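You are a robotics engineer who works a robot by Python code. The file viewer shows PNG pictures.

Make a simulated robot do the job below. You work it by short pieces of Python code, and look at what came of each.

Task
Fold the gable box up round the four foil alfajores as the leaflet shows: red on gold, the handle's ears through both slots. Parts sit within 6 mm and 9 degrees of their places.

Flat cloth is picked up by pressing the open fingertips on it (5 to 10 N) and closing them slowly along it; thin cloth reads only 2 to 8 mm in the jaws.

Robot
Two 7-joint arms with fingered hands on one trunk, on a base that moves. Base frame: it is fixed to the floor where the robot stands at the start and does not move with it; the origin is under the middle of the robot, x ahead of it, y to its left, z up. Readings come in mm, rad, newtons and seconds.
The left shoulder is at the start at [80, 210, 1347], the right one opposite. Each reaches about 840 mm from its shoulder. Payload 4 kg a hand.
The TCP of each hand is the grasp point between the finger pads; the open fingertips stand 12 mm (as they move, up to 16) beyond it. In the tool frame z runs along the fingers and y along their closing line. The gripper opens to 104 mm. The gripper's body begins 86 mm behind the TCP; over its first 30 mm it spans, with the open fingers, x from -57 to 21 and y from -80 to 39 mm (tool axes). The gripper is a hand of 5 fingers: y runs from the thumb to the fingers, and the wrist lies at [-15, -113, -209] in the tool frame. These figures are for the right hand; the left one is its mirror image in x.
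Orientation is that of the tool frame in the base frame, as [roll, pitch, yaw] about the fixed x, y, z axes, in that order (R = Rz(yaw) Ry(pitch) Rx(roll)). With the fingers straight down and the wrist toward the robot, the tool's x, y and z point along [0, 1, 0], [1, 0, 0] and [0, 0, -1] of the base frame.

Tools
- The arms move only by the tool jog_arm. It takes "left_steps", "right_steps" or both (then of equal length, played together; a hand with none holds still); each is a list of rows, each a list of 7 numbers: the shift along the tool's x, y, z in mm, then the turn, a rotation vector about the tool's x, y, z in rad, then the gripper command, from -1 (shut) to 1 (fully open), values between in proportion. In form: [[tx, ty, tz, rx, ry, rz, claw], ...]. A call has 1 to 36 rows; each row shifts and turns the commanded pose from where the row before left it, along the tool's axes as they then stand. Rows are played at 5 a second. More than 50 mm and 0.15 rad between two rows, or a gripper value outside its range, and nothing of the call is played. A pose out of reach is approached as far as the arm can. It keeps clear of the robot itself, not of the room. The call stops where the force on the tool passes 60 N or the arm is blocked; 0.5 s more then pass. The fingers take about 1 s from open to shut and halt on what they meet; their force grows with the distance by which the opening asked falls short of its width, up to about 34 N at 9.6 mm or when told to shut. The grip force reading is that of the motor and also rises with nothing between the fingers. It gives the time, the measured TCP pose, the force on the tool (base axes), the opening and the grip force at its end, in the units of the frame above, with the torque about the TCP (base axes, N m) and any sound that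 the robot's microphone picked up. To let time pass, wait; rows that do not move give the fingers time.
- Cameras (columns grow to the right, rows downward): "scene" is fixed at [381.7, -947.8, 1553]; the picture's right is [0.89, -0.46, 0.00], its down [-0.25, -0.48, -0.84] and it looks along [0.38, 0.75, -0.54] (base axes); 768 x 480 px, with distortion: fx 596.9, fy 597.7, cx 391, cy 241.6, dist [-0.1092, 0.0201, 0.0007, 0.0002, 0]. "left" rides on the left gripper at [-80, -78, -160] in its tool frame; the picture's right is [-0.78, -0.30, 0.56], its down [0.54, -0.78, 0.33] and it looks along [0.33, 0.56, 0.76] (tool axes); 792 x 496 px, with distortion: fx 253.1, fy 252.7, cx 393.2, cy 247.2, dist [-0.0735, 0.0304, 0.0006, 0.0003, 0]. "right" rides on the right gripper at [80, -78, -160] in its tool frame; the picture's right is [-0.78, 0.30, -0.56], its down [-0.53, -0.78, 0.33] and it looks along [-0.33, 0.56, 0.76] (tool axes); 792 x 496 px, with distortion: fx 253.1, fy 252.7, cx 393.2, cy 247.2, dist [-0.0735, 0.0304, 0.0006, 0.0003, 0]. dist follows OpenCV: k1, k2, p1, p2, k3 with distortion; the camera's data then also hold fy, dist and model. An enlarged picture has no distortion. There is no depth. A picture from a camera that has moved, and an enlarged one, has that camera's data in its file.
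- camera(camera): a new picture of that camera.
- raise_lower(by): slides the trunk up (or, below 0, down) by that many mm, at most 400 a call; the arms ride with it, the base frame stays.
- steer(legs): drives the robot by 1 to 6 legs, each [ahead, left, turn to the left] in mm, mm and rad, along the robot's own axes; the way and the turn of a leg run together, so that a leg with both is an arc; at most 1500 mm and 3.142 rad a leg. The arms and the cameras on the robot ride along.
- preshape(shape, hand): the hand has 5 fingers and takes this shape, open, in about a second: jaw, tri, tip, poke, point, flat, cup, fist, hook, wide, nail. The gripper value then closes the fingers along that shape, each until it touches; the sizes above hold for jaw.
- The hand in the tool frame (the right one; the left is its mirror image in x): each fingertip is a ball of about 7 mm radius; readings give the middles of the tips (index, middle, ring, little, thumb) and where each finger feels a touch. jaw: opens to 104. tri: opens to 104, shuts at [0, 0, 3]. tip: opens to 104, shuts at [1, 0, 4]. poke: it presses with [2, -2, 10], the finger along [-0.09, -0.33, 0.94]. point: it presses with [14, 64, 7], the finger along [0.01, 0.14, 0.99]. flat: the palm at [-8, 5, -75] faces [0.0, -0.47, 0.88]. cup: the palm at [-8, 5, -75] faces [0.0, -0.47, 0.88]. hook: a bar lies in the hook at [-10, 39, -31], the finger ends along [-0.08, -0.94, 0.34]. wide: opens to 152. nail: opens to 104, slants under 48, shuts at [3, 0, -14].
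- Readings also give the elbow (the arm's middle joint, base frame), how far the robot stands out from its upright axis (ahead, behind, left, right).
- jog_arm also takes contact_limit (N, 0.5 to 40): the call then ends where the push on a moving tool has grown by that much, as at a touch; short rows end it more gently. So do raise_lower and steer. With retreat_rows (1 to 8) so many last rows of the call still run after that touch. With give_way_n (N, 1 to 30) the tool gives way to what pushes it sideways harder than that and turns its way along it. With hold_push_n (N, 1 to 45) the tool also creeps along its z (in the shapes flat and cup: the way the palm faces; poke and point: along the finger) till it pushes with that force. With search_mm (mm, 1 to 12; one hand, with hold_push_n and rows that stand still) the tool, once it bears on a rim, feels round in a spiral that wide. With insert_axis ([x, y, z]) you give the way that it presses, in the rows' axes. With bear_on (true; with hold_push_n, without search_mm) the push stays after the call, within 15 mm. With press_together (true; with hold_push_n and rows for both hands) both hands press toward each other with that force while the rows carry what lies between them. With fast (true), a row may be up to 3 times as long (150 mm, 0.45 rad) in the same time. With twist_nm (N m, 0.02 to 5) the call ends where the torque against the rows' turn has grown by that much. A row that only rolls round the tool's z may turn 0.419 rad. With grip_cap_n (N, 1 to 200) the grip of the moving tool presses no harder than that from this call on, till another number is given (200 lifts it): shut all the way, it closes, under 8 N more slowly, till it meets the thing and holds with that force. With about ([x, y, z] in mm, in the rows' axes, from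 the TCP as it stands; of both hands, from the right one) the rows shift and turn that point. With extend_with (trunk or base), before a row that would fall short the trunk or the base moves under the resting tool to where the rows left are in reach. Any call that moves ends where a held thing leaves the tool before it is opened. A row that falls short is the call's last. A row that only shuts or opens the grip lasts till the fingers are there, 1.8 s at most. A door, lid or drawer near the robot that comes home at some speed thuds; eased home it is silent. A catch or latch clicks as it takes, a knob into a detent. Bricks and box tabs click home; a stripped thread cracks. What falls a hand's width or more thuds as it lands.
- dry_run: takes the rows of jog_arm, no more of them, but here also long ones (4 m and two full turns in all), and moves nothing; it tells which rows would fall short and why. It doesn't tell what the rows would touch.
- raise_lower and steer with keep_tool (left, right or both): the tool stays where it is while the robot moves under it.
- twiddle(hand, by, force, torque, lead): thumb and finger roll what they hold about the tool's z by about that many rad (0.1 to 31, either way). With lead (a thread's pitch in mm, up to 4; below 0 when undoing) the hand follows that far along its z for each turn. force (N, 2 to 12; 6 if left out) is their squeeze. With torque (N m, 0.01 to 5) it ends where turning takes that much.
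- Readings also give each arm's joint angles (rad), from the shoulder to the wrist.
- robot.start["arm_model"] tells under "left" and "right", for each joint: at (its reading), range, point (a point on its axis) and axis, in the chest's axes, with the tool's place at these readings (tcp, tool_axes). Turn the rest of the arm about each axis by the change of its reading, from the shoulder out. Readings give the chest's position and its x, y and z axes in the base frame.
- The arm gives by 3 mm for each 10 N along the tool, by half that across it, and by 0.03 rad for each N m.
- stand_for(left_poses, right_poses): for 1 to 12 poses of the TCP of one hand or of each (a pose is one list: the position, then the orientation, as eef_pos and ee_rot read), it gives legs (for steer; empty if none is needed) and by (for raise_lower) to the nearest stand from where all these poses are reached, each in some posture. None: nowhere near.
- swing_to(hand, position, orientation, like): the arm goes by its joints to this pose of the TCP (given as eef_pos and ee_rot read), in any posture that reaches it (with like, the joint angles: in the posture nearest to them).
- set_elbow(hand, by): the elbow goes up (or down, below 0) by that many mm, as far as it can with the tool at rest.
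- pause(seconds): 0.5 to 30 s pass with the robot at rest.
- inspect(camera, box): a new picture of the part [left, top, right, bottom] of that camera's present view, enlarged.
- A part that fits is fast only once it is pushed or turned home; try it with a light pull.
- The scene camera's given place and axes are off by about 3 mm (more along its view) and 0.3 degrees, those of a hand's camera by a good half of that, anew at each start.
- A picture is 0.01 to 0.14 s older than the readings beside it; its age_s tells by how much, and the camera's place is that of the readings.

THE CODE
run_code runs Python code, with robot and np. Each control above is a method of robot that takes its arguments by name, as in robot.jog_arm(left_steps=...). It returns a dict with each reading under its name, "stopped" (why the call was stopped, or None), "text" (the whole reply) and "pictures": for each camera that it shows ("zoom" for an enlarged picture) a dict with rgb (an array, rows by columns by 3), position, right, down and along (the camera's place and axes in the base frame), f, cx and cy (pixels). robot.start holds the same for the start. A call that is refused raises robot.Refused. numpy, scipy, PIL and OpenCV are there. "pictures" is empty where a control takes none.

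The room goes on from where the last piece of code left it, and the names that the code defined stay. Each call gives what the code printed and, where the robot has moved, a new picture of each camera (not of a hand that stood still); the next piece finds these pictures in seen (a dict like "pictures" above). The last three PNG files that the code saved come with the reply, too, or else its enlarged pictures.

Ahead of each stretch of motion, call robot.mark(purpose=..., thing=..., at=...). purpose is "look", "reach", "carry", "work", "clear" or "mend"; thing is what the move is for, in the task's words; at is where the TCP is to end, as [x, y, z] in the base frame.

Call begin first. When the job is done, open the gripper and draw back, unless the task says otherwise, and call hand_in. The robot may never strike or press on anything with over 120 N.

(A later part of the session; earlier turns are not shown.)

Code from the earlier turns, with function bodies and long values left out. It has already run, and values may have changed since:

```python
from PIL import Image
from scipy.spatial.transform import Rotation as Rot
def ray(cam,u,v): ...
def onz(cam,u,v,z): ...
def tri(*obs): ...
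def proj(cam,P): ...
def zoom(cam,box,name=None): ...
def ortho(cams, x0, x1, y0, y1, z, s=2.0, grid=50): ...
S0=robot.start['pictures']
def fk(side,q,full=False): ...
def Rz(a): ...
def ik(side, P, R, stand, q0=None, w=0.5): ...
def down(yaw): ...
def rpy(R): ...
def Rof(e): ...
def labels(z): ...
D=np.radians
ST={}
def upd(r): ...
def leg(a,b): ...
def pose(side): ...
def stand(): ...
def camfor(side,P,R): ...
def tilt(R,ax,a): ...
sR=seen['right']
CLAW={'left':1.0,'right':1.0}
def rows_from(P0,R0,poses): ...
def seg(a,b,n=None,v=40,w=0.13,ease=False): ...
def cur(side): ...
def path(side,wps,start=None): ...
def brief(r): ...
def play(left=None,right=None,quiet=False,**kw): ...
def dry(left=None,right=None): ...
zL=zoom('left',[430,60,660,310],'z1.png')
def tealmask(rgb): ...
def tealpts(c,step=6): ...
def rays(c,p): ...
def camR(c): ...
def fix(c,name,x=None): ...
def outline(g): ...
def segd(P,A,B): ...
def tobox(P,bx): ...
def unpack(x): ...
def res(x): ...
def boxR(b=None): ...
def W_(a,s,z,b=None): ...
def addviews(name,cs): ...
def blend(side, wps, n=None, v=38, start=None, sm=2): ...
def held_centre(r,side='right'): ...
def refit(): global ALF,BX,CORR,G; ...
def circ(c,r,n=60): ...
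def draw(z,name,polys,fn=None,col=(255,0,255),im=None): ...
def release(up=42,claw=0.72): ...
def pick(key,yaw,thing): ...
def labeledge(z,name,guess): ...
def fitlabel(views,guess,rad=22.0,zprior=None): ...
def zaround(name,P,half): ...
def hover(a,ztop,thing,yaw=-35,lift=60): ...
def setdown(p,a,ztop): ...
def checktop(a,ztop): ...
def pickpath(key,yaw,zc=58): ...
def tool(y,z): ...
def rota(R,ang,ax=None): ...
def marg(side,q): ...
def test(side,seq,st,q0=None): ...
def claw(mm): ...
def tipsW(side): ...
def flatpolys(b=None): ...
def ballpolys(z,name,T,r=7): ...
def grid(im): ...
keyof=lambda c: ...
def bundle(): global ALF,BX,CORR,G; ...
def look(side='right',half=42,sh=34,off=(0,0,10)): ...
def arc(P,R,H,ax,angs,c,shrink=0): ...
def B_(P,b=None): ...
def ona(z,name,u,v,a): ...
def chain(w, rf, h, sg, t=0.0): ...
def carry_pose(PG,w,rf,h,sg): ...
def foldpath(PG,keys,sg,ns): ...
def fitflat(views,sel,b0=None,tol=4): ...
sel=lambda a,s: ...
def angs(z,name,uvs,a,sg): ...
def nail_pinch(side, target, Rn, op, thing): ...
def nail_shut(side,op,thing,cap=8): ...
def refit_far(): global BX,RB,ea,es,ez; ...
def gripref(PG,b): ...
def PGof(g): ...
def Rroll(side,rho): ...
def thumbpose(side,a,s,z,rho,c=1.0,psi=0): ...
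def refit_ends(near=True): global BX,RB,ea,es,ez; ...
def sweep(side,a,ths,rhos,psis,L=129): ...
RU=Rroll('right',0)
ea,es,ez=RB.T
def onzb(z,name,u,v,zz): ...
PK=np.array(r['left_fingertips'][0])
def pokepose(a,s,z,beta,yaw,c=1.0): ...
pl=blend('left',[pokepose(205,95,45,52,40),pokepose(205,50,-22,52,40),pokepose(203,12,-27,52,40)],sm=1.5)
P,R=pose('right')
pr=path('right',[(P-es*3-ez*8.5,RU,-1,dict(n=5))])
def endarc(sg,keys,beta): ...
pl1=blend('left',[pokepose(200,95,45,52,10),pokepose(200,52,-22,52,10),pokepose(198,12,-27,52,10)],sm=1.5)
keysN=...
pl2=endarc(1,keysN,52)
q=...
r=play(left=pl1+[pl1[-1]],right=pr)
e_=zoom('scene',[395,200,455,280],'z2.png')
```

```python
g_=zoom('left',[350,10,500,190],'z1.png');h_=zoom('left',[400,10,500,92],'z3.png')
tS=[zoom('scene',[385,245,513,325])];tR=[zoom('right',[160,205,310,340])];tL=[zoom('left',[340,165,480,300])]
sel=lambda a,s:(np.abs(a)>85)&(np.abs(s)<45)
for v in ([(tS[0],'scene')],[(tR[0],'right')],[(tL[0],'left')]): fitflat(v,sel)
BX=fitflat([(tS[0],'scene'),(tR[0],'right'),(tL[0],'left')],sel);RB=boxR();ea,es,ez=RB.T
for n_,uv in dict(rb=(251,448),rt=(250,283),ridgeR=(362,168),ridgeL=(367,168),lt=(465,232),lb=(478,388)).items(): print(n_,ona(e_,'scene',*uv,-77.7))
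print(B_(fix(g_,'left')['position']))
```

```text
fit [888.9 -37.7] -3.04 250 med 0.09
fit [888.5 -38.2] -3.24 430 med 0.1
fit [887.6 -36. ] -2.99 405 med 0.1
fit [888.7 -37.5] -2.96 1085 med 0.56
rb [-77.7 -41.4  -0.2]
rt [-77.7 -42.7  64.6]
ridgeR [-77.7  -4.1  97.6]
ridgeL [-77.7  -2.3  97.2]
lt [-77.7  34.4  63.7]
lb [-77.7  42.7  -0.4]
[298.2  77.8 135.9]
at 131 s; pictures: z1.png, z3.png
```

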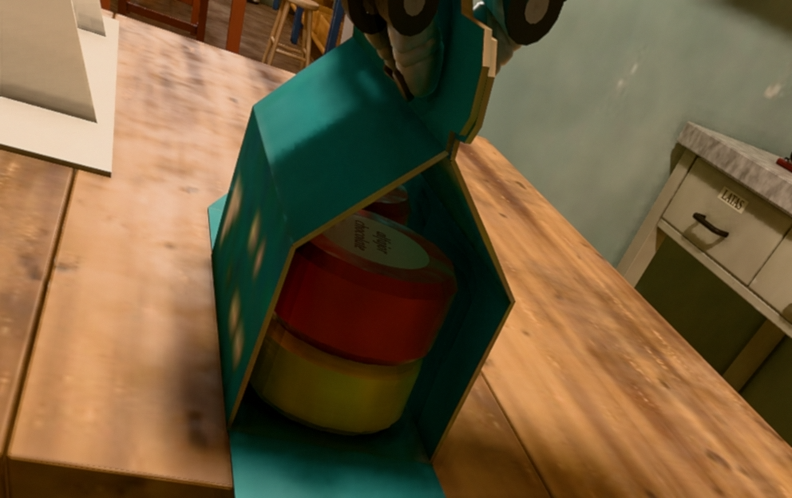

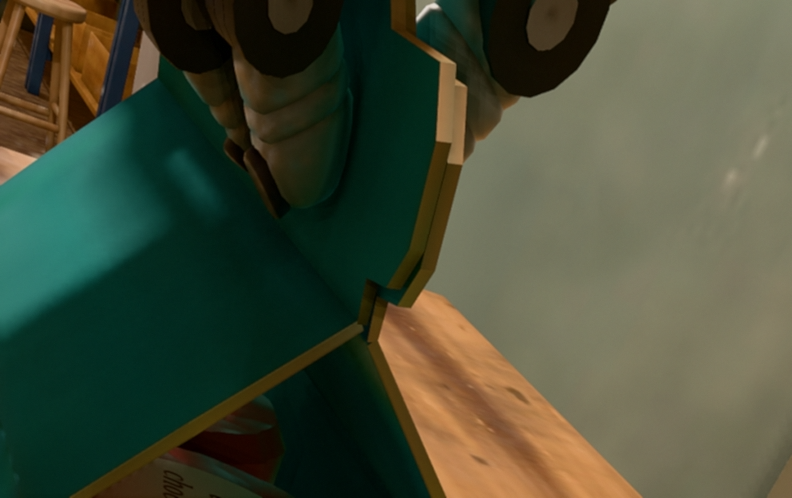

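```python
bL=fitflat([(tL[0],'left')],sel);BX0=BX.copy();BX=bL
for n_,uv in dict(lb=(229,427),lt=(293,246),rt=(511,302),rb=(433,460)).items(): print(n_,ona(g_,'left',*uv,77.7))
for n_,uv in dict(ridgeL=(362,327),ridgeR=(371,345),notchL=(372,282),notchR=(383,302)).items(): print(n_,ona(h_,'left',*uv,77.7))
for n_,uv in dict(Ltop=(441,143),Lbot=(418,253),Rtop=(456,164),Rbot=(428,270)).items(): print(n_,ona(h_,'left',*uv,91))
for n_,uv in dict(Ltop=(448,63),Rtop=(461,83)).items(): print(n_,ona(h_,'left',*uv,86))
BX=BX0
```

```text
fit [887.6 -36. ] -2.99 407 med 0.1
lb [77.7 41.5 -0.2]
lt [77.7 33.8 64.5]
rt [ 77.7 -42.8  64.8]
rb [ 77.7 -42.6   0.7]
ridgeL [77.7 -3.2 97.8]
ridgeR [77.7 -5.3 96.3]
notchL [ 77.7  -2.4 102.6]
notchR [ 77.7  -4.8 101. ]
Ltop [ 91.    0.3 118.5]
Lbot [ 91.   -1.8 108.6]
Rtop [ 91.   -2.3 117.3]
Rbot [ 91.   -3.8 107.4]
Ltop [ 86.    1.  124.6]
Rtop [ 86.   -1.3 123.5]
at 131 s; pictures: none, as the robot has not moved
```

```python
def adjust(ds,dz,roll,piv=(0,97),n=4):
    P,R=pose('right');H=W_(48,*piv);Q=Rot.from_rotvec(ea*D(-roll)).as_matrix()
    return path('right',[(H+Q@(P-H)+es*ds+ez*dz,Q@R,-1,dict(n=n))])
pr=adjust(3.9,-4.5,9,piv=(-4,97),n=5)
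pl2=endarc(1,keysN,52)
robot.mark(purpose='work',thing='fold the near end flap up',at=pl2[-1][0].tolist())
r=play(left=pl2+[pl2[-1]]*2,right=pr);print(B_(tipsW('left')[0]),r['right_fingertips'],B_(pose('right')[0]))
e_=zoom('scene',[395,200,455,280],'z2.png');f_=zoom('right',[270,220,420,330],'z1.png');g_=zoom('left',[330,170,490,330],'z3.png')
```

```text
t 136.1 stopped None
  left [910.3, 75.7, 951.2] [-3.14, 0.906, 0.563] F [1.5, 0.5, 0.2] gap 0.0 gf 0.2 el [1211.9, 473.5, 1103.7]
  right [889.9, 10.0, 970.4] [2.985, 0.007, 1.515] F [-0.2, -0.2, 5.9] gap 6.9 gf 18.0 el [700.6, 298.5, 1101.8]
  > left_mean force: [0.16, 0.32, -0.2]
  > left_touch: [[-4.9, 14.0, -18.2], -, -, -, -]
  > right_mean force: [-0.17, 0.53, 6.28]
  > right_touch: [[5.2, 3.2, 1.7], [-12.4, 2.9, 0.6], [-26.6, 2.3, 5.3], [-43.1, 5.1, -14.6], [-0.5, -1.3, 1.6]]
  > left joints allow a turn about the tool's z of: [0.349, -0.873]
  > right joints allow a turn about the tool's z of: [4.363, -2.094]
[115.2  12.1  90.8] [[6.1, 8.5, 3.2], [-12.3, 8.7, 2.1], [-26.2, 4.8, -1.4], [-43.3, 9.2, -12.8], [0.5, -5.3, 0.5]] [ 47.5  -1.3 108.3]
at 136 s; pictures: scene, right, left, z2.png, z1.png, z3.png
```

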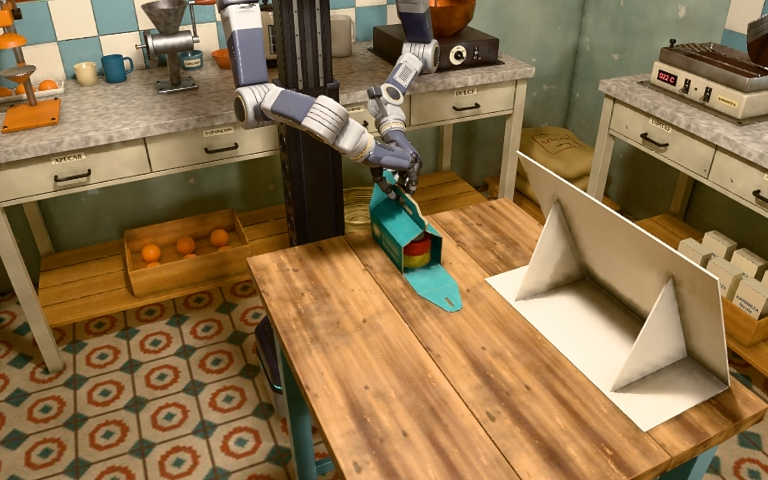

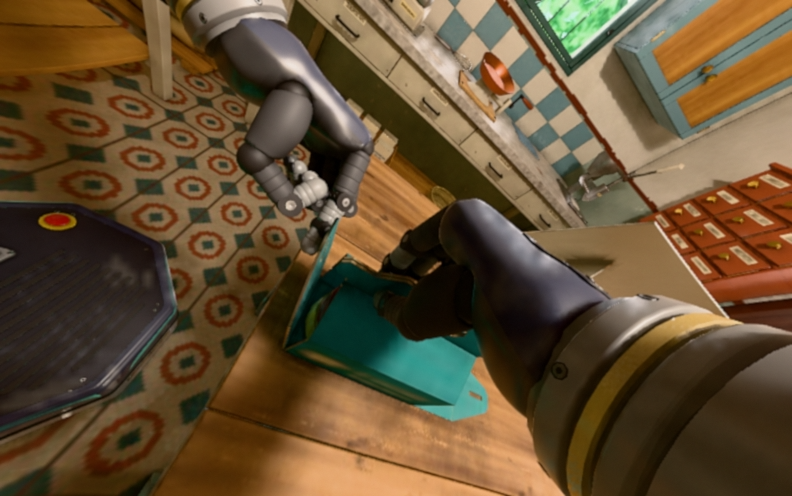

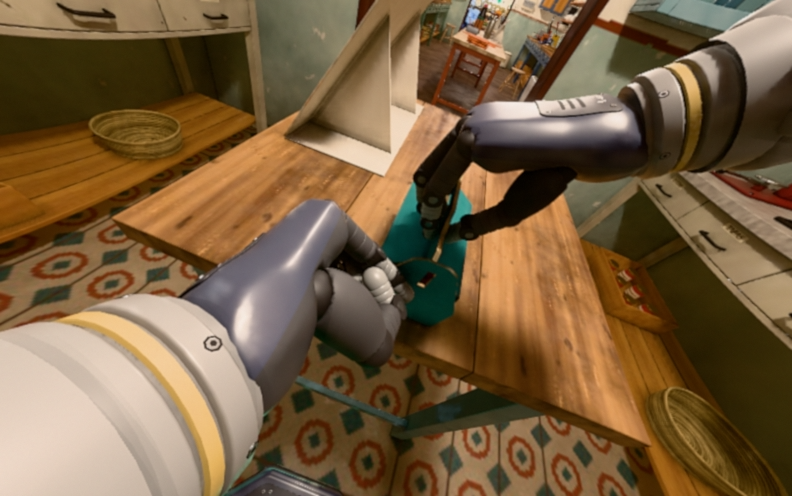

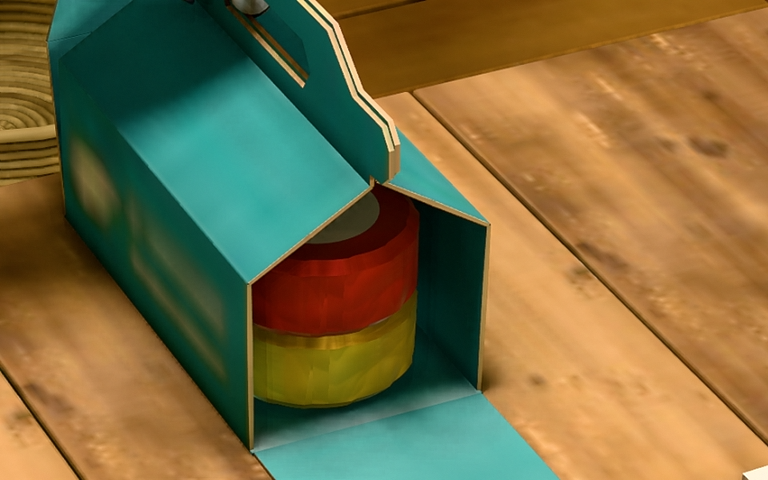

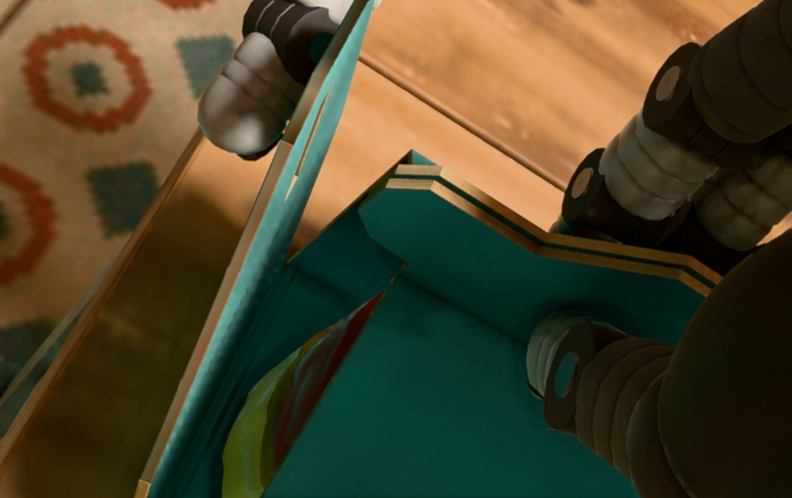

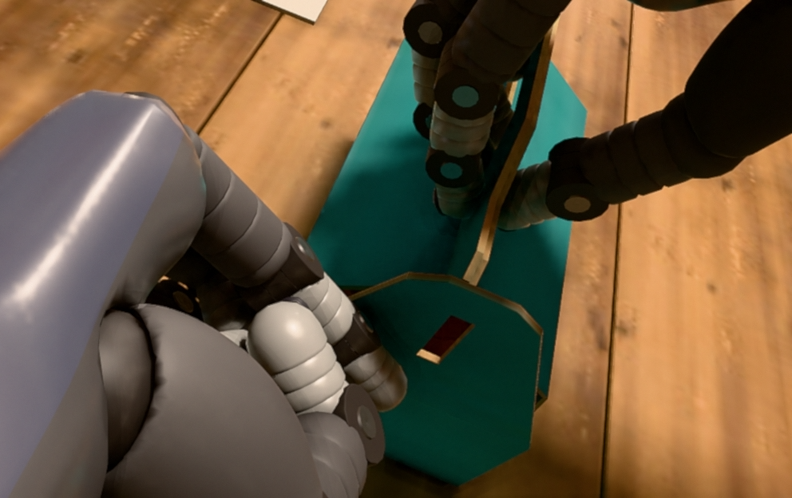

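```python
tS=[zoom('scene',[385,245,513,325])];BX=fitflat([(tS[0],'scene')],lambda a,s:(a<-85)&(np.abs(s)<45));RB=boxR();ea,es,ez=RB.T
for n_,uv in dict(rb=(251,448),rt=(249,283),ridgeR=(373,184),lt=(488,225),lb=(479,388)).items(): print(n_,ona(e_,'scene',*uv,-77.7))
for n_,uv in dict(Rtop=(388,153),Rbot=(388,175),Ltop=(400,146),Lbot=(400,167)).items(): print(n_,ona(e_,'scene',*uv,-91))
h_=zoom('left',[390,215,490,310],'z3.png');print(B_(fix(h_,'left')['position']),B_(fix(f_,'right')['position']))
i_=zoom('scene',[385,195,449,245]);Image.fromarray(i_['rgb']).crop((260,120,520,330)).resize((1040,840),Image.LANCZOS).save('z2.png')
f2=zoom('right',[300,225,380,290],'z1.png')
print(r['text'])
```

```text
fit [889.  -37.8] -3.16 249 med 0.1
rb [-77.7 -41.5  -0. ]
rt [-77.7 -43.2  64.8]
ridgeR [-77.7  -0.2  90.9]
lt [-77.7  42.6  64.5]
lb [-77.7  42.7  -0.1]
Rtop [-91.   -2.3 110.2]
Rbot [-91.   -2.  102.1]
Ltop [-91.    1.8 111.8]
Lbot [-91.    2.1 104.1]
[223.2  30.7 252.8] [ 127.1 -103.2  254.1]
clock: 136.1
left_eef_pos: [910.3, 75.7, 951.2]
left_ee_rot: [-3.14, 0.906, 0.563]
left_force: [1.5, 0.5, 0.2]
left_mean force: [0.16, 0.32, -0.2]
left_torque: [-0.02, 0.04, 0.01]
left_finger_gap: 0.0
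left_finger_force: 0.2
left_shape: poke
left_fingertips: [[-2.8, -2.9, 0.8], [8.8, -3.1, -46.9], [25.5, -6.6, -55.1], [37.0, -8.9, -62.2], [-5.6, -3.4, -40.2]]
left_touch: [[-4.9, 14.0, -18.2], -, -, -, -]
left_joint angles: [-0.813, -0.354, 0.059, 1.742, 2.248, 0.613, -0.901]
left_elbow: [1211.9, 473.5, 1103.7]
right_eef_pos: [889.9, 10.0, 970.4]
right_ee_rot: [2.985, 0.007, 1.515]
right_force: [-0.2, -0.2, 5.9]
right_mean force: [-0.17, 0.53, 6.28]
right_torque: [-0.04, -0.01, 0.11]
right_finger_gap: 6.9
right_finger_force: 18.0
right_shape: jaw
right_fingertips: [[6.1, 8.5, 3.2], [-12.3, 8.7, 2.1], [-26.2, 4.8, -1.4], [-43.3, 9.2, -12.8], [0.5, -5.3, 0.5]]
right_touch: [[5.2, 3.2, 1.7], [-12.4, 2.9, 0.6], [-26.6, 2.3, 5.3], [-43.1, 5.1, -14.6], [-0.5, -1.3, 1.6]]
right_joint angles: [-0.075, 0.452, -0.122, 1.255, 0.834, -1.515, -1.339]
right_elbow: [700.6, 298.5, 1101.8]
left joints allow a turn about the tool's z of: [0.349, -0.873]
right joints allow a turn about the tool's z of: [4.363, -2.094]
trunk travel left (down, up): [-753.0, 87.0]
robot x, y, heading: [910.5, 482.5, -1.614]
stands out: [533.0, 270.0, 369.0, 279.0]
chest position: [912.2, 480.3, 1378.2]
chest axes: [[-0.0432, -0.9991, -0.0011], [0.9991, -0.0432, -0.0002], [0.0001, -0.0011, 1.0]]
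at 136 s; pictures: z3.png, z2.png, z1.png
```

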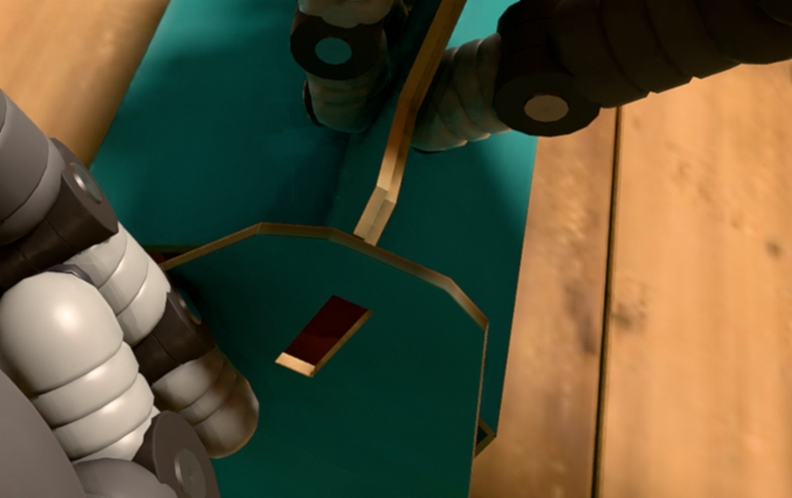

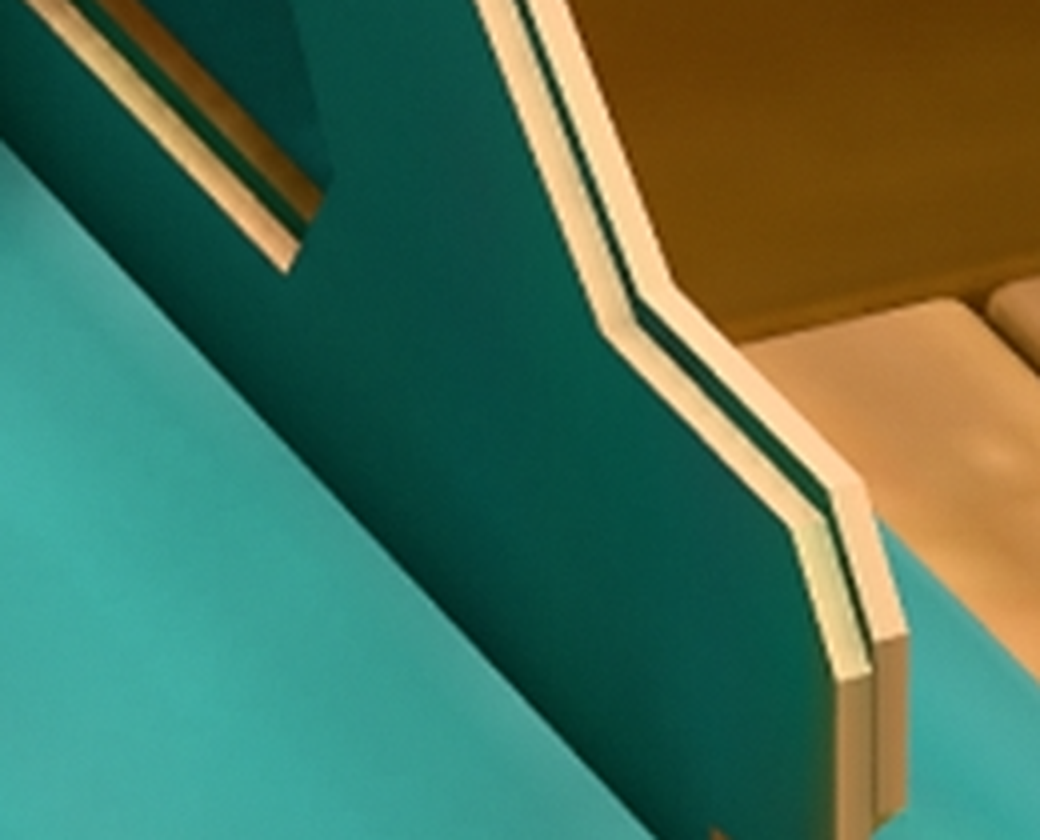

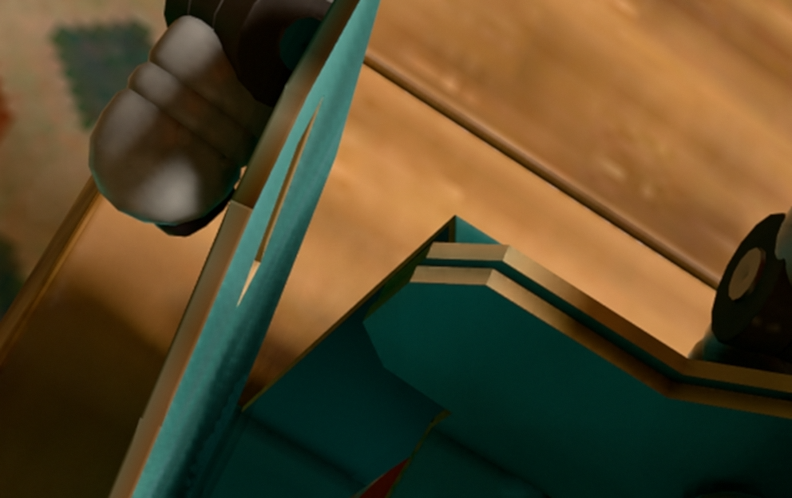

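```python
def oncyl(z,name,u,v,rad,sg=1):
    o,d=ray(fix(z,name),u,v);ob=B_(o)-[80*sg,0,-1];db=d@boxR();A=db[0]**2+db[2]**2;Bq=ob[0]*db[0]+ob[2]*db[2];C=ob[0]**2+ob[2]**2-rad**2
    t=(-Bq-np.sqrt(Bq*Bq-A*C))/A;p=ob+db*t;return round(float(p[1]),2),round(float(np.degrees(np.arctan2(p[2],p[0]*sg))),1)
print([oncyl(h_,'left',*uv,124) for uv in ((335,295),(372,311))],[oncyl(h_,'left',*uv,96.1) for uv in ((276,362),(311,376))])
print([ona(h_,'left',*uv,86) for uv in ((376,186),(396,200))],[ona(h_,'left',*uv,91) for uv in ((355,232),(375,245))])
print([onzb(h_,'left',*uv,zz) for uv,zz in (((399,94),118.5),((417,112),116.7))])
Image.fromarray(h_['rgb']).crop((260,70,480,390)).resize((660,960),Image.LANCZOS).save('z1.png')
```

```text
[(1.05, 77.1), (-4.37, 77.1)] [(1.23, 77.1), (-4.56, 77.2)]
[array([ 86. ,  -0.6, 120.6]), array([ 86. ,  -4.2, 119.6])] [array([ 91. ,  -0.5, 115.2]), array([ 91. ,  -4. , 114.3])]
[array([ 62.4,  -1. , 118.5]), array([ 62.6,  -5. , 116.7])]
at 136 s; pictures: z1.png
```

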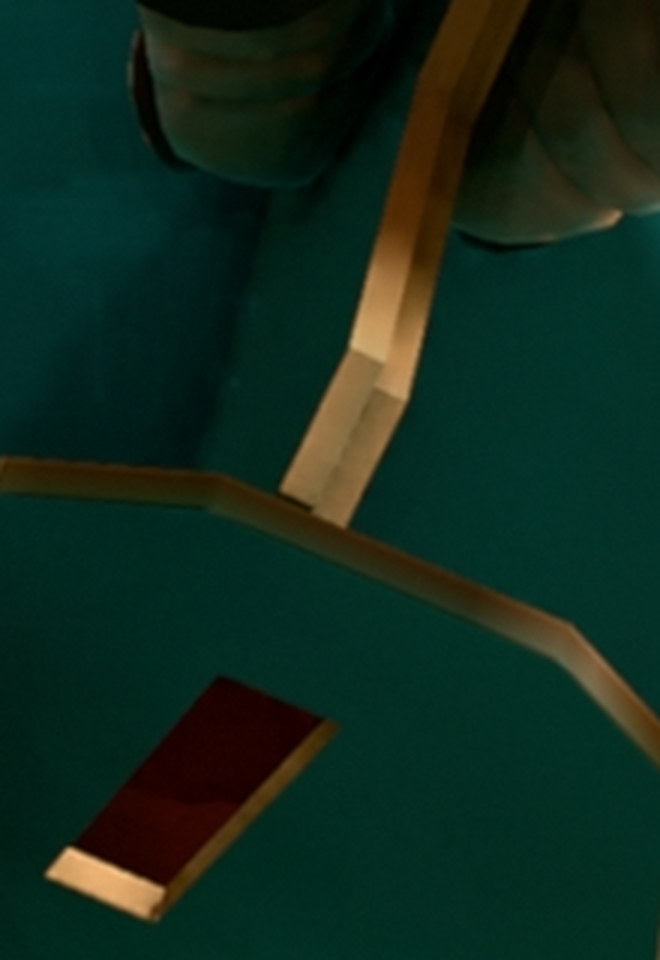

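```python
Pl,Rl=pose('left');pl=path('left',[(Pl-ea*8.5+es*2.5-ez*1,Rl,1.0,dict(n=3))])
pr=adjust(0.6,1.5,0,n=3)
robot.mark(purpose='work',thing="near flap's slot onto the handle's ears",at=(Pl-ea*23).tolist())
r=play(left=pl,right=pr);print(B_(tipsW('left')[0]),B_(pose('right')[0]))
e_=zoom('scene',[395,200,455,280],'z2.png');f_=zoom('right',[290,215,400,300],'z1.png');h_=zoom('left',[390,215,490,310],'z3.png')
```

```text
t 137.2 stopped None
  left [912.2, 67.7, 949.8] [-3.14, 0.906, 0.563] F [-0.9, 0.5, 0.1] gap 0.0 gf 0.0 el [1209.5, 473.3, 1103.2]
  right [891.1, 10.6, 971.6] [2.987, 0.004, 1.516] F [0.0, -0.9, 4.1] gap 6.6 gf 17.9 el [701.9, 297.4, 1101.4]
  > left_touch: [[-6.8, 9.0, -16.1], -, -, -, -]
  > right_touch: [[5.7, 2.8, 1.8], [-12.1, 2.9, 2.0], [-27.6, 3.5, 5.7], [-42.6, 5.8, -14.6], [-0.1, -1.1, 1.8]]
  > left joints allow a turn about the tool's z of: [0.349, -0.873]
  > right joints allow a turn about the tool's z of: [4.363, -2.094]
[113.   10.7  92. ] [ 48.5  -0.6 109.5]
at 137 s; pictures: scene, left, z2.png, z1.png, z3.png
```

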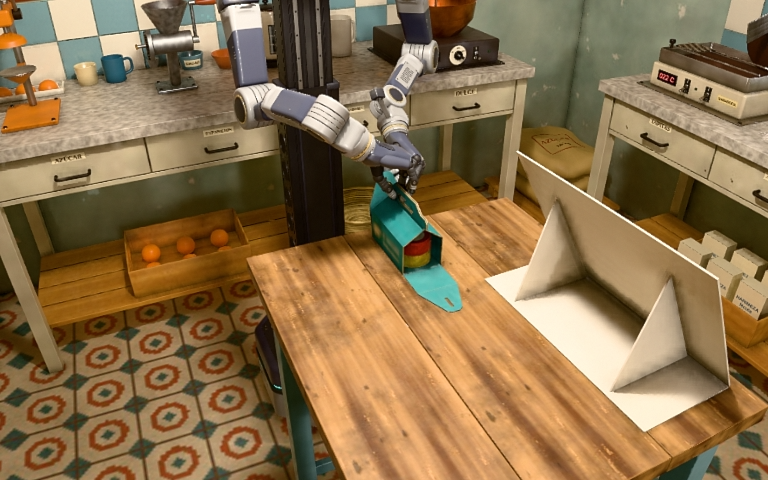

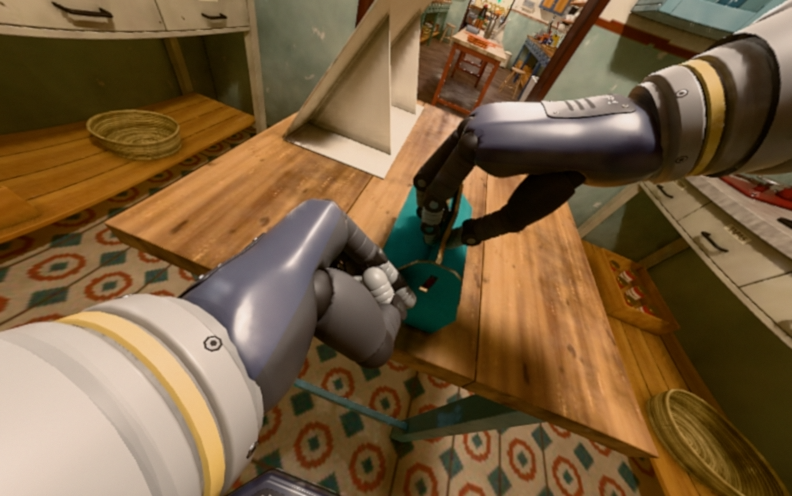

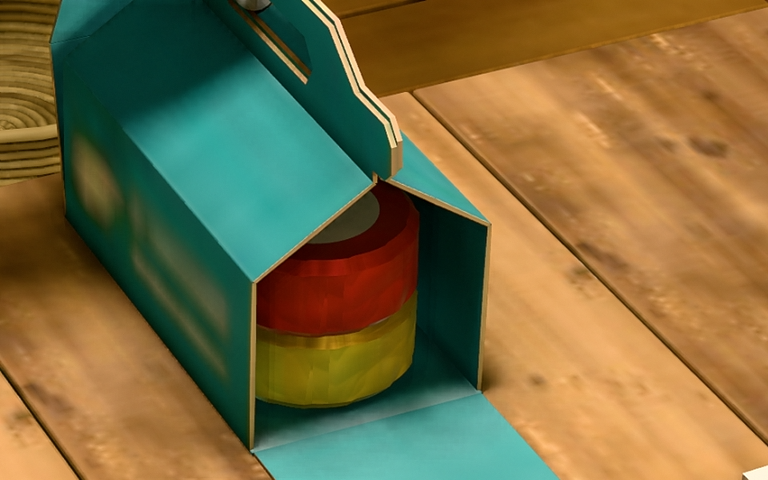

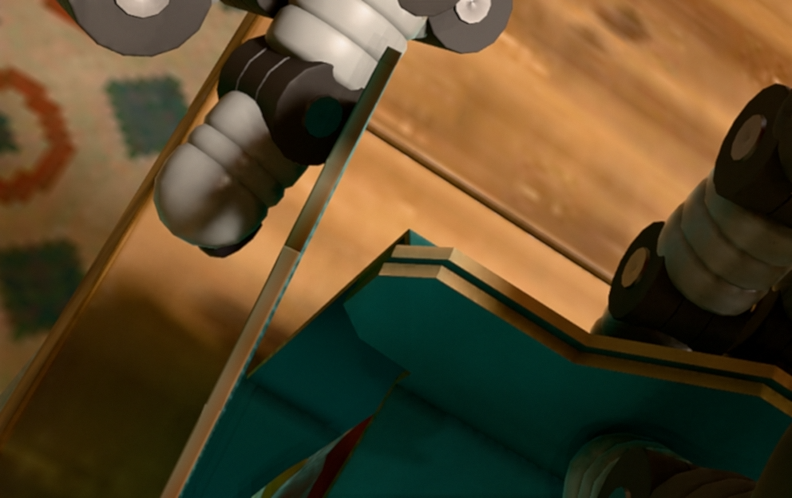

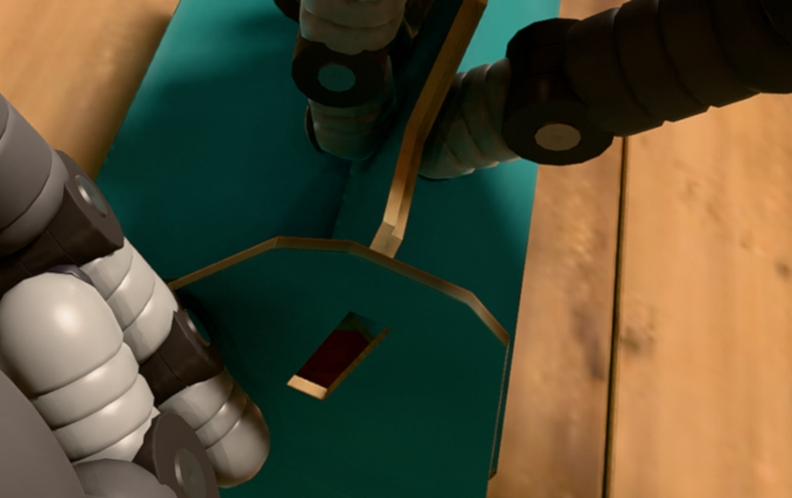

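```python
print(r['left_fingertips'])
print([oncyl(h_,'left',*uv,124) for uv in ((352,312),(391,329))],[oncyl(h_,'left',*uv,96.1) for uv in ((287,385),(323,400))])
print([ona(h_,'left',*uv,86) for uv in ((383,222),(403,236))])
for n_,uv in dict(Rtop=(391,150),Rbot=(391,171),Ltop=(403,143),Lbot=(403,164)).items(): print(n_,ona(e_,'scene',*uv,-91))
Image.fromarray(h_['rgb']).crop((270,100,490,420)).resize((660,960),Image.LANCZOS).save('z1.png')
```

```text
[[-4.4, -9.0, -1.3], [8.8, -3.1, -46.9], [25.5, -6.6, -55.1], [37.0, -8.9, -62.2], [-6.6, -4.0, -40.6]]
[(1.87, 79.0), (-3.68, 78.9)] [(2.08, 78.9), (-3.72, 79.0)]
[array([ 86. ,   0.6, 120.3]), array([ 86. ,  -2.9, 119.4])]
Rtop [-91.   -1.3 111.1]
Rbot [-91.   -1.  103.4]
Ltop [-91.    2.8 112.6]
Lbot [-91.    3.1 104.9]
at 137 s; pictures: z1.png
```

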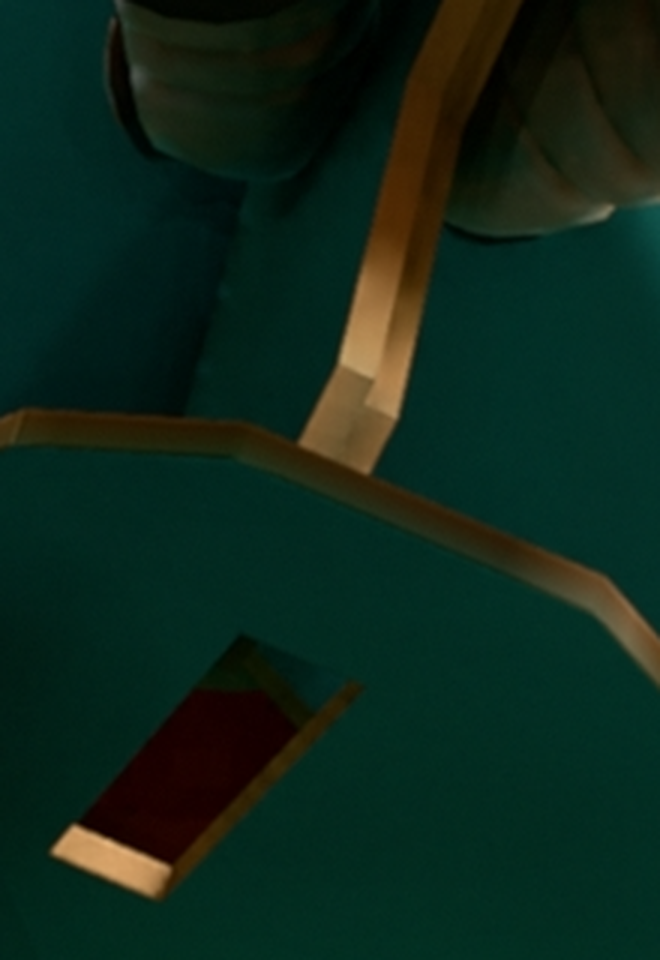

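```python
Pl,Rl=pose('left');pl=path('left',[(Pl-ea*16-es*1-ez*3,Rl,1.0,dict(n=6))])
r=play(left=pl+[pl[-1]]*2,contact_limit=3,grip_cap_n=30);print(r['left_fingertips'],B_(tipsW('left')[0]),B_(pose('right')[0]))
f_=zoom('right',[290,215,400,300],'z1.png');h_=zoom('left',[390,215,490,310],'z3.png')
```

```text
t 139.1 stopped None
  left [910.8, 51.8, 945.6] [3.14, 0.906, 0.561] F [0.7, 2.7, 0.8] gap 0.0 gf 0.1 el [1196.7, 464.4, 1097.8]
  right [891.3, 10.9, 971.8] [2.988, 0.006, 1.513] F [-0.2, 0.2, 4.3] gap 5.6 gf 18.1 el [701.9, 297.4, 1101.4]
  > left_mean force: [0.75, 2.36, 0.35]
  > left_touch: [[-7.8, 10.3, -16.5], -, -, -, -]
  > right_mean force: [-0.3, -0.95, 4.63]
  > right_touch: [[5.8, 3.3, 2.9], [-10.4, 3.6, 2.6], [-27.8, 3.5, 4.0], [-42.9, 5.0, -14.1], [-0.4, -0.2, 1.9]]
  > left joints allow a turn about the tool's z of: [0.349, -0.698]
[[-4.0, -9.3, -0.6], [8.8, -3.1, -46.9], [25.5, -6.6, -55.1], [37.0, -8.9, -62.2], [-6.6, -4.0, -40.6]] [97.1  9.8 87. ] [ 48.8  -0.4 109.7]
at 139 s; pictures: scene, left, z1.png, z3.png
```

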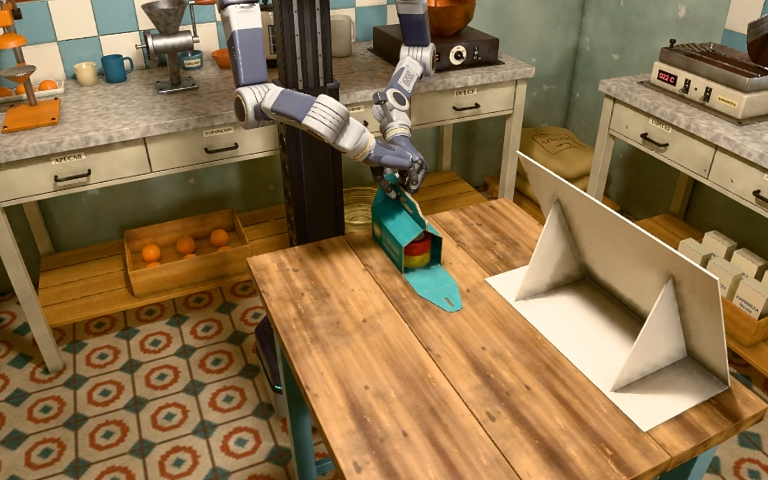

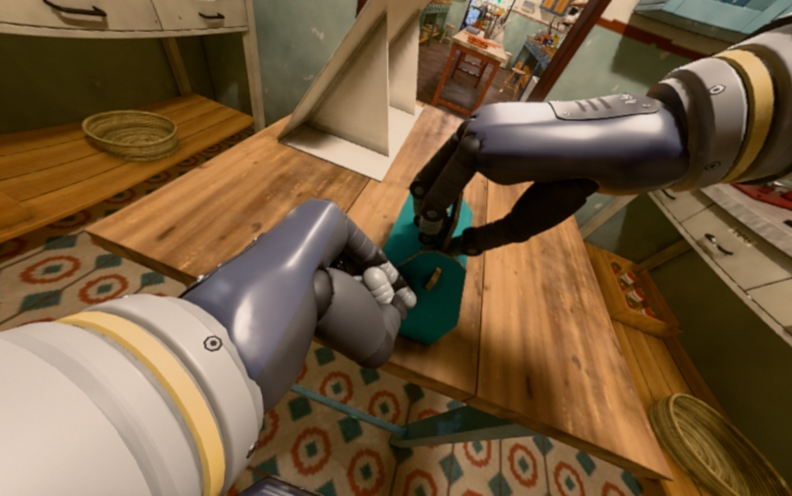

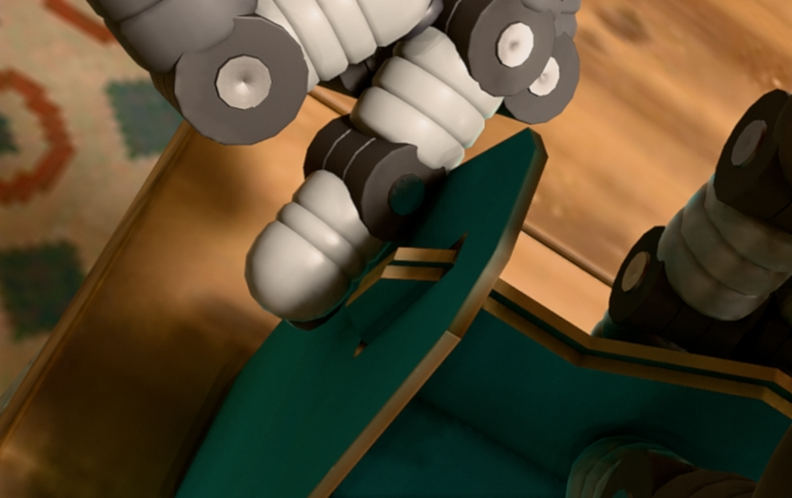

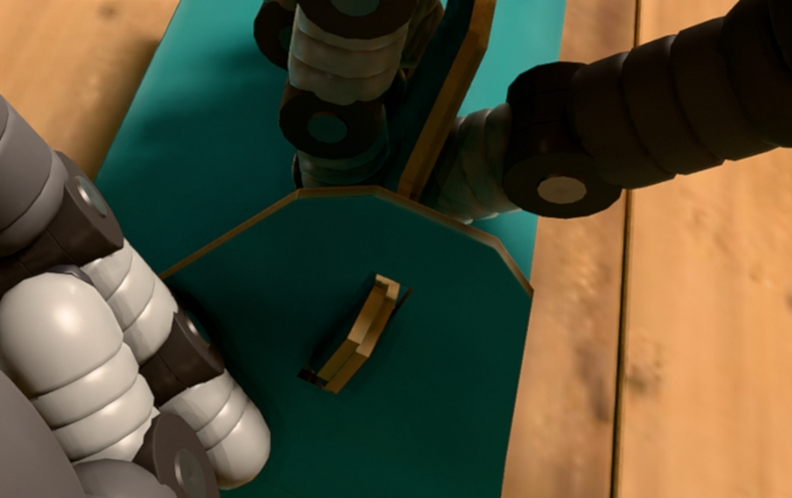

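```python
print([oncyl(h_,'left',*uv,124) for uv in ((374,276),(411,290))],[oncyl(h_,'left',*uv,96.1) for uv in ((298,377),(336,395))])
print([ona(h_,'left',*uv,86) for uv in ((382,277),(401,284))])
f2=zoom('right',[260,230,420,390],'z1.png');e_=zoom('scene',[350,165,478,275],'z2.png')
print(r['text'])
```

```text
[(1.91, 86.7), (-3.16, 86.8)] [(2.14, 86.6), (-3.87, 86.5)]
[array([ 86. ,   0.6, 121.9]), array([ 86. ,  -1.9, 122.1])]
clock: 139.1
left_eef_pos: [910.8, 51.8, 945.6]
left_ee_rot: [3.14, 0.906, 0.561]
left_force: [0.7, 2.7, 0.8]
left_mean force: [0.75, 2.36, 0.35]
left_torque: [-0.05, 0.02, 0.02]
left_finger_gap: 0.0
left_finger_force: 0.1
left_shape: poke
left_fingertips: [[-4.0, -9.3, -0.6], [8.8, -3.1, -46.9], [25.5, -6.6, -55.1], [37.0, -8.9, -62.2], [-6.6, -4.0, -40.6]]
left_touch: [[-7.8, 10.3, -16.5], -, -, -, -]
left_joint angles: [-0.812, -0.293, 0.126, 1.688, 2.32, 0.564, -0.984]
left_elbow: [1196.7, 464.4, 1097.8]
right_eef_pos: [891.3, 10.9, 971.8]
right_ee_rot: [2.988, 0.006, 1.513]
right_force: [-0.2, 0.2, 4.3]
right_mean force: [-0.3, -0.95, 4.63]
right_torque: [0.01, 0.01, 0.06]
right_finger_gap: 5.6
right_finger_force: 18.1
right_shape: jaw
right_fingertips: [[6.1, 8.5, 3.2], [-10.3, 8.3, 2.0], [-28.7, 5.4, -1.4], [-43.3, 9.2, -12.8], [0.5, -5.3, 0.5]]
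right_touch: [[5.8, 3.3, 2.9], [-10.4, 3.6, 2.6], [-27.8, 3.5, 4.0], [-42.9, 5.0, -14.1], [-0.4, -0.2, 1.9]]
right_joint angles: [-0.077, 0.454, -0.124, 1.258, 0.834, -1.515, -1.33]
right_elbow: [701.9, 297.4, 1101.4]
left joints allow a turn about the tool's z of: [0.349, -0.698]
trunk travel left (down, up): [-753.0, 87.0]
robot x, y, heading: [910.6, 482.6, -1.614]
stands out: [533.0, 270.0, 355.0, 279.0]
chest position: [912.3, 480.4, 1378.2]
chest axes: [[-0.0432, -0.9991, -0.001], [0.9991, -0.0432, -0.0003], [0.0002, -0.001, 1.0]]
at 139 s; pictures: z1.png, z2.png
```

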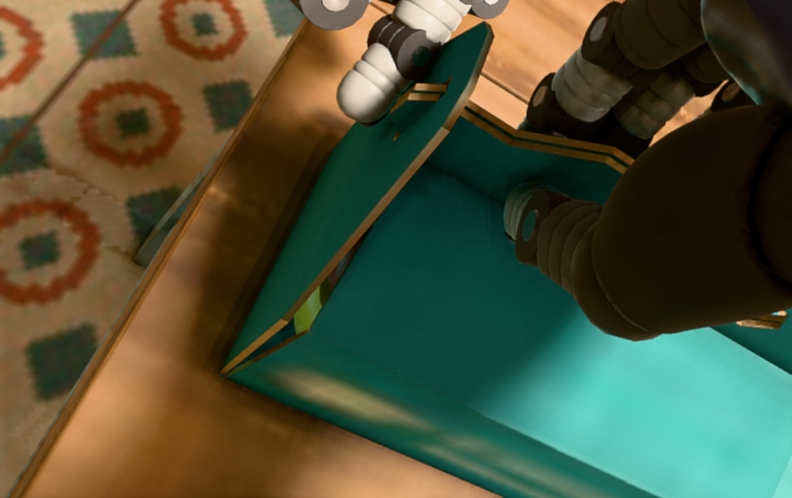

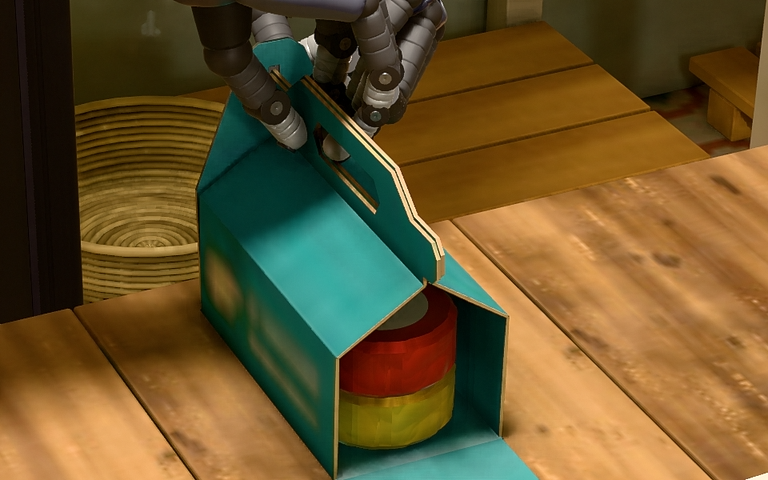

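```python
Pl,Rl=pose('left');pl=path('left',[(Pl-ea*5,Rl,1.0,dict(n=5))])
r=play(left=pl+[pl[-1]]*2,contact_limit=4.5);print(r['left_fingertips'],B_(tipsW('left')[0]),B_(pose('right')[0]))
f2=zoom('right',[260,230,420,390],'z1.png');h_=zoom('left',[390,215,490,310],'z3.png');e_=zoom('scene',[350,165,478,275],'z2.png')
```

```text
t 141.0 stopped None
  left [910.0, 45.7, 945.3] [-3.14, 0.906, 0.563] F [1.4, 2.7, 0.8] gap 0.0 gf 0.2 el [1194.3, 461.1, 1096.0]
  right [891.3, 10.7, 971.9] [2.988, 0.006, 1.513] F [1.5, -0.8, 4.8] gap 5.6 gf 18.1 el [701.9, 297.4, 1101.4]
  > left_mean force: [0.16, 3.28, -0.36]
  > left_touch: [[-5.9, 8.7, -12.6], -, -, -, -]
  > right_mean force: [0.26, -1.38, 4.09]
  > right_touch: [[6.2, 2.5, 3.0], [-10.0, 3.2, 2.2], [-28.0, 3.5, 4.7], [-43.7, 5.0, -13.7], [-0.1, -1.1, 2.1]]
  > left joints allow a turn about the tool's z of: [0.349, -0.698]
  > heard: click, click
[[-3.9, -7.7, -1.1], [8.8, -3.1, -46.9], [25.5, -6.6, -55.1], [37.0, -8.9, -62.2], [-6.6, -4.0, -40.6]] [89.9 10.6 87. ] [ 48.6  -0.4 109.8]
at 141 s; pictures: scene, left, z1.png, z3.png, z2.png
```

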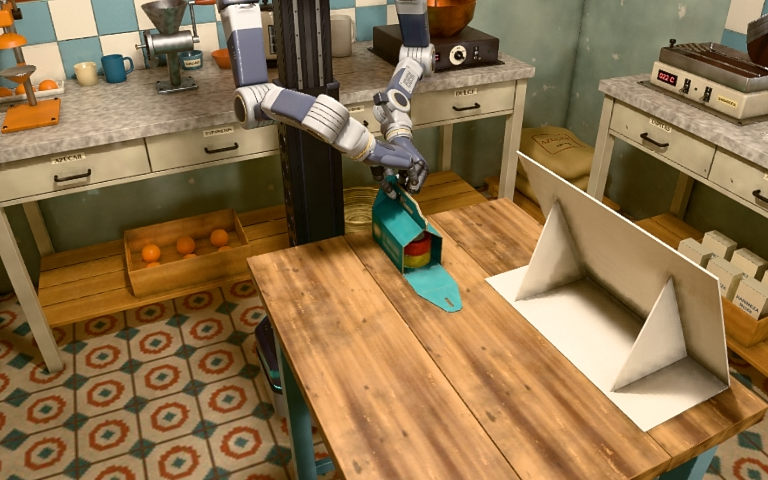

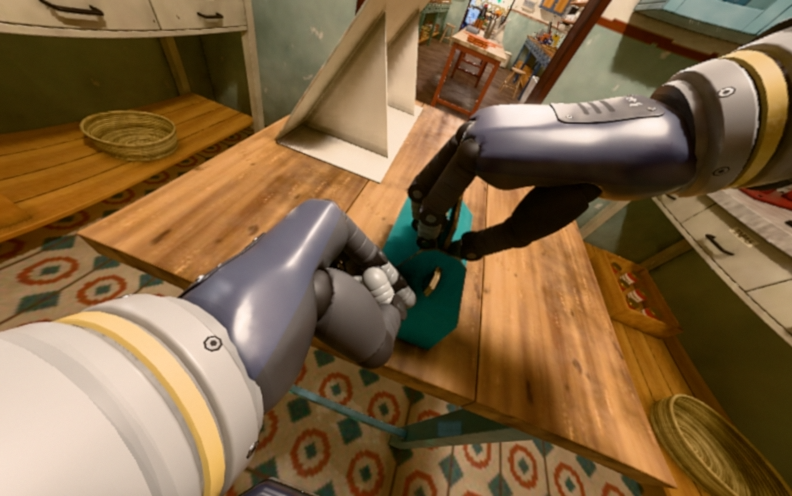

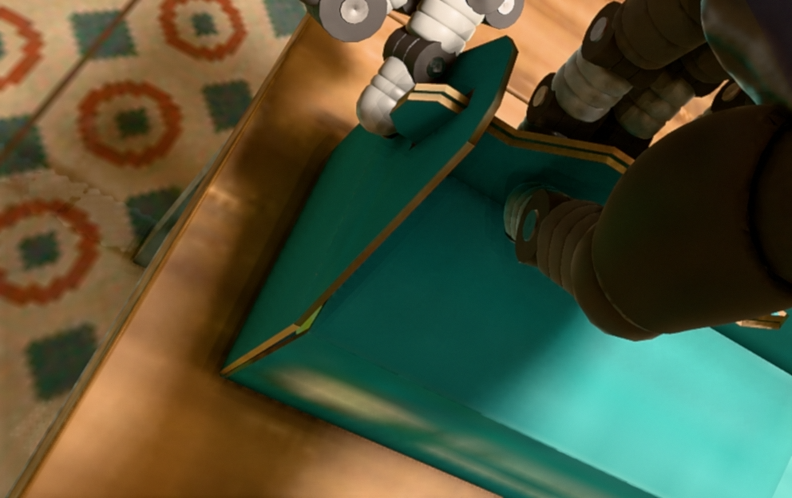

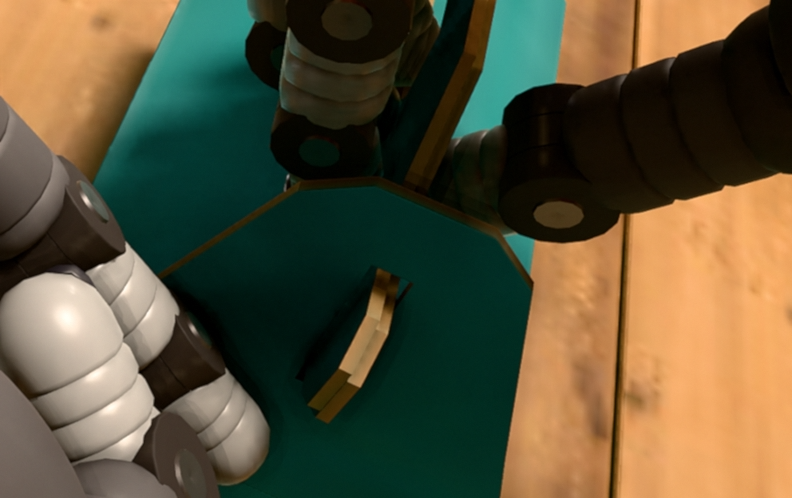

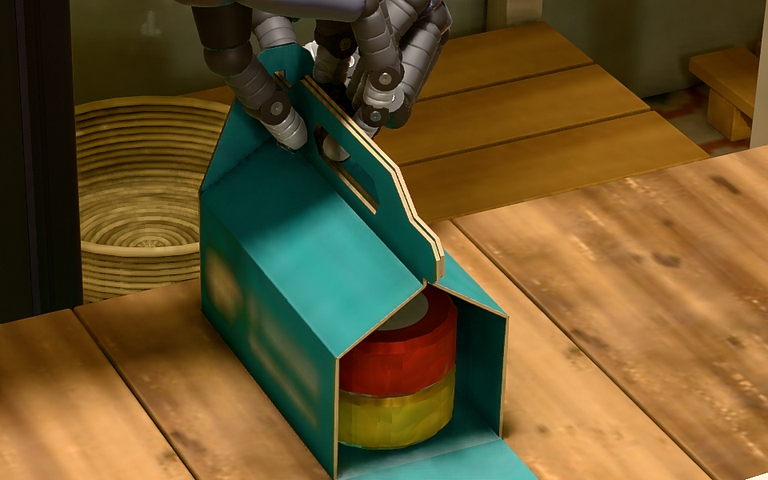

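```python
def turnpath(ang,shift,n,dz=1.5):
    P,R=pose('right');C=W_(0,0,0);out=[]
    for i in range(1,n+1):
        t=i/n;u=0.6*t+0.4*(3*t*t-2*t**3);Q=Rz(-D(ang)*u);out.append((C+Q@(P-C)+shift*u+ez*dz*min(1,i/2),Q@R,-1))
    return out
for ang,sh in ((180,-80*es),(180,-100*es+15*ea),(170,-90*es+10*ea)):
    pr=turnpath(ang,sh,27);q=np.array(ST['right_joint angles']);o=[]
    for p in pr[2::3]:
        q,e,el=ik('right',p[0],p[1],stand(),q);o.append((round(e),round(marg('right',q),2)))
    print(ang,o,q.round(2).tolist(),B_(el),'wrist',B_(p[0]+p[1]@[-15,-113,-209]),'cam',B_(p[0]+p[1]@[80,-78,-160]))
    d=dry(right=pr)
# stand's top-left corner
print(B_(tri((fix(S0['scene'],'scene'),518,152),(fix(sR,'right'),377,57),(fix(zL,'left'),566,26))[0]))
```

```text
180 [(0, 0.65), (0, 0.86), (0, 0.99), (0, 0.97), (0, 0.76), (0, 0.54), (0, 0.38), (0, 0.28), (0, 0.21)] [-0.53, 1.07, 0.09, 0.24, -0.76, -1.75, 2.12] [221.9 -81.  356.5] wrist [-35.1  64.1 300.6] cam [-129.7   21.8  257. ]
every row is in reach
right fingertips at the last pose, as now bent (base frame): [[799.0, -87.0, 968.0], [800.0, -70.0, 969.0], [804.0, -53.0, 972.0], [802.0, -38.0, 984.0], [813.0, -82.0, 968.0]]
180 [(0, 0.65), (0, 0.85), (0, 0.96), (0, 0.97), (0, 0.76), (0, 0.53), (0, 0.35), (0, 0.24), (0, 0.18)] [-0.53, 0.92, 0.09, 0.52, -0.78, -1.83, 2.02] [245.  -95.9 319.5] wrist [-20.1  44.1 300.6] cam [-114.7    1.8  257. ]
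every row is in reach
right fingertips at the last pose, as now bent (base frame): [[780.0, -71.0, 968.0], [781.0, -54.0, 969.0], [785.0, -37.0, 972.0], [783.0, -22.0, 984.0], [794.0, -66.0, 968.0]]
170 [(0, 0.64), (0, 0.83), (0, 0.97), (0, 0.99), (0, 0.81), (0, 0.6), (0, 0.42), (0, 0.3), (0, 0.23)] [-0.56, 0.87, 0.05, 0.62, -0.79, -1.77, 1.89] [258.4 -96.  307.1] wrist [  0.5  58.  300.6] cam [-100.1   32.7  257. ]
every row is in reach
right fingertips at the last pose, as now bent (base frame): [[799.0, -78.0, 968.0], [797.0, -61.0, 969.0], [798.0, -44.0, 972.0], [794.0, -29.0, 984.0], [812.0, -70.0, 968.0]]
[-155.9  139.3  261.6]
at 141 s; pictures: scene
```

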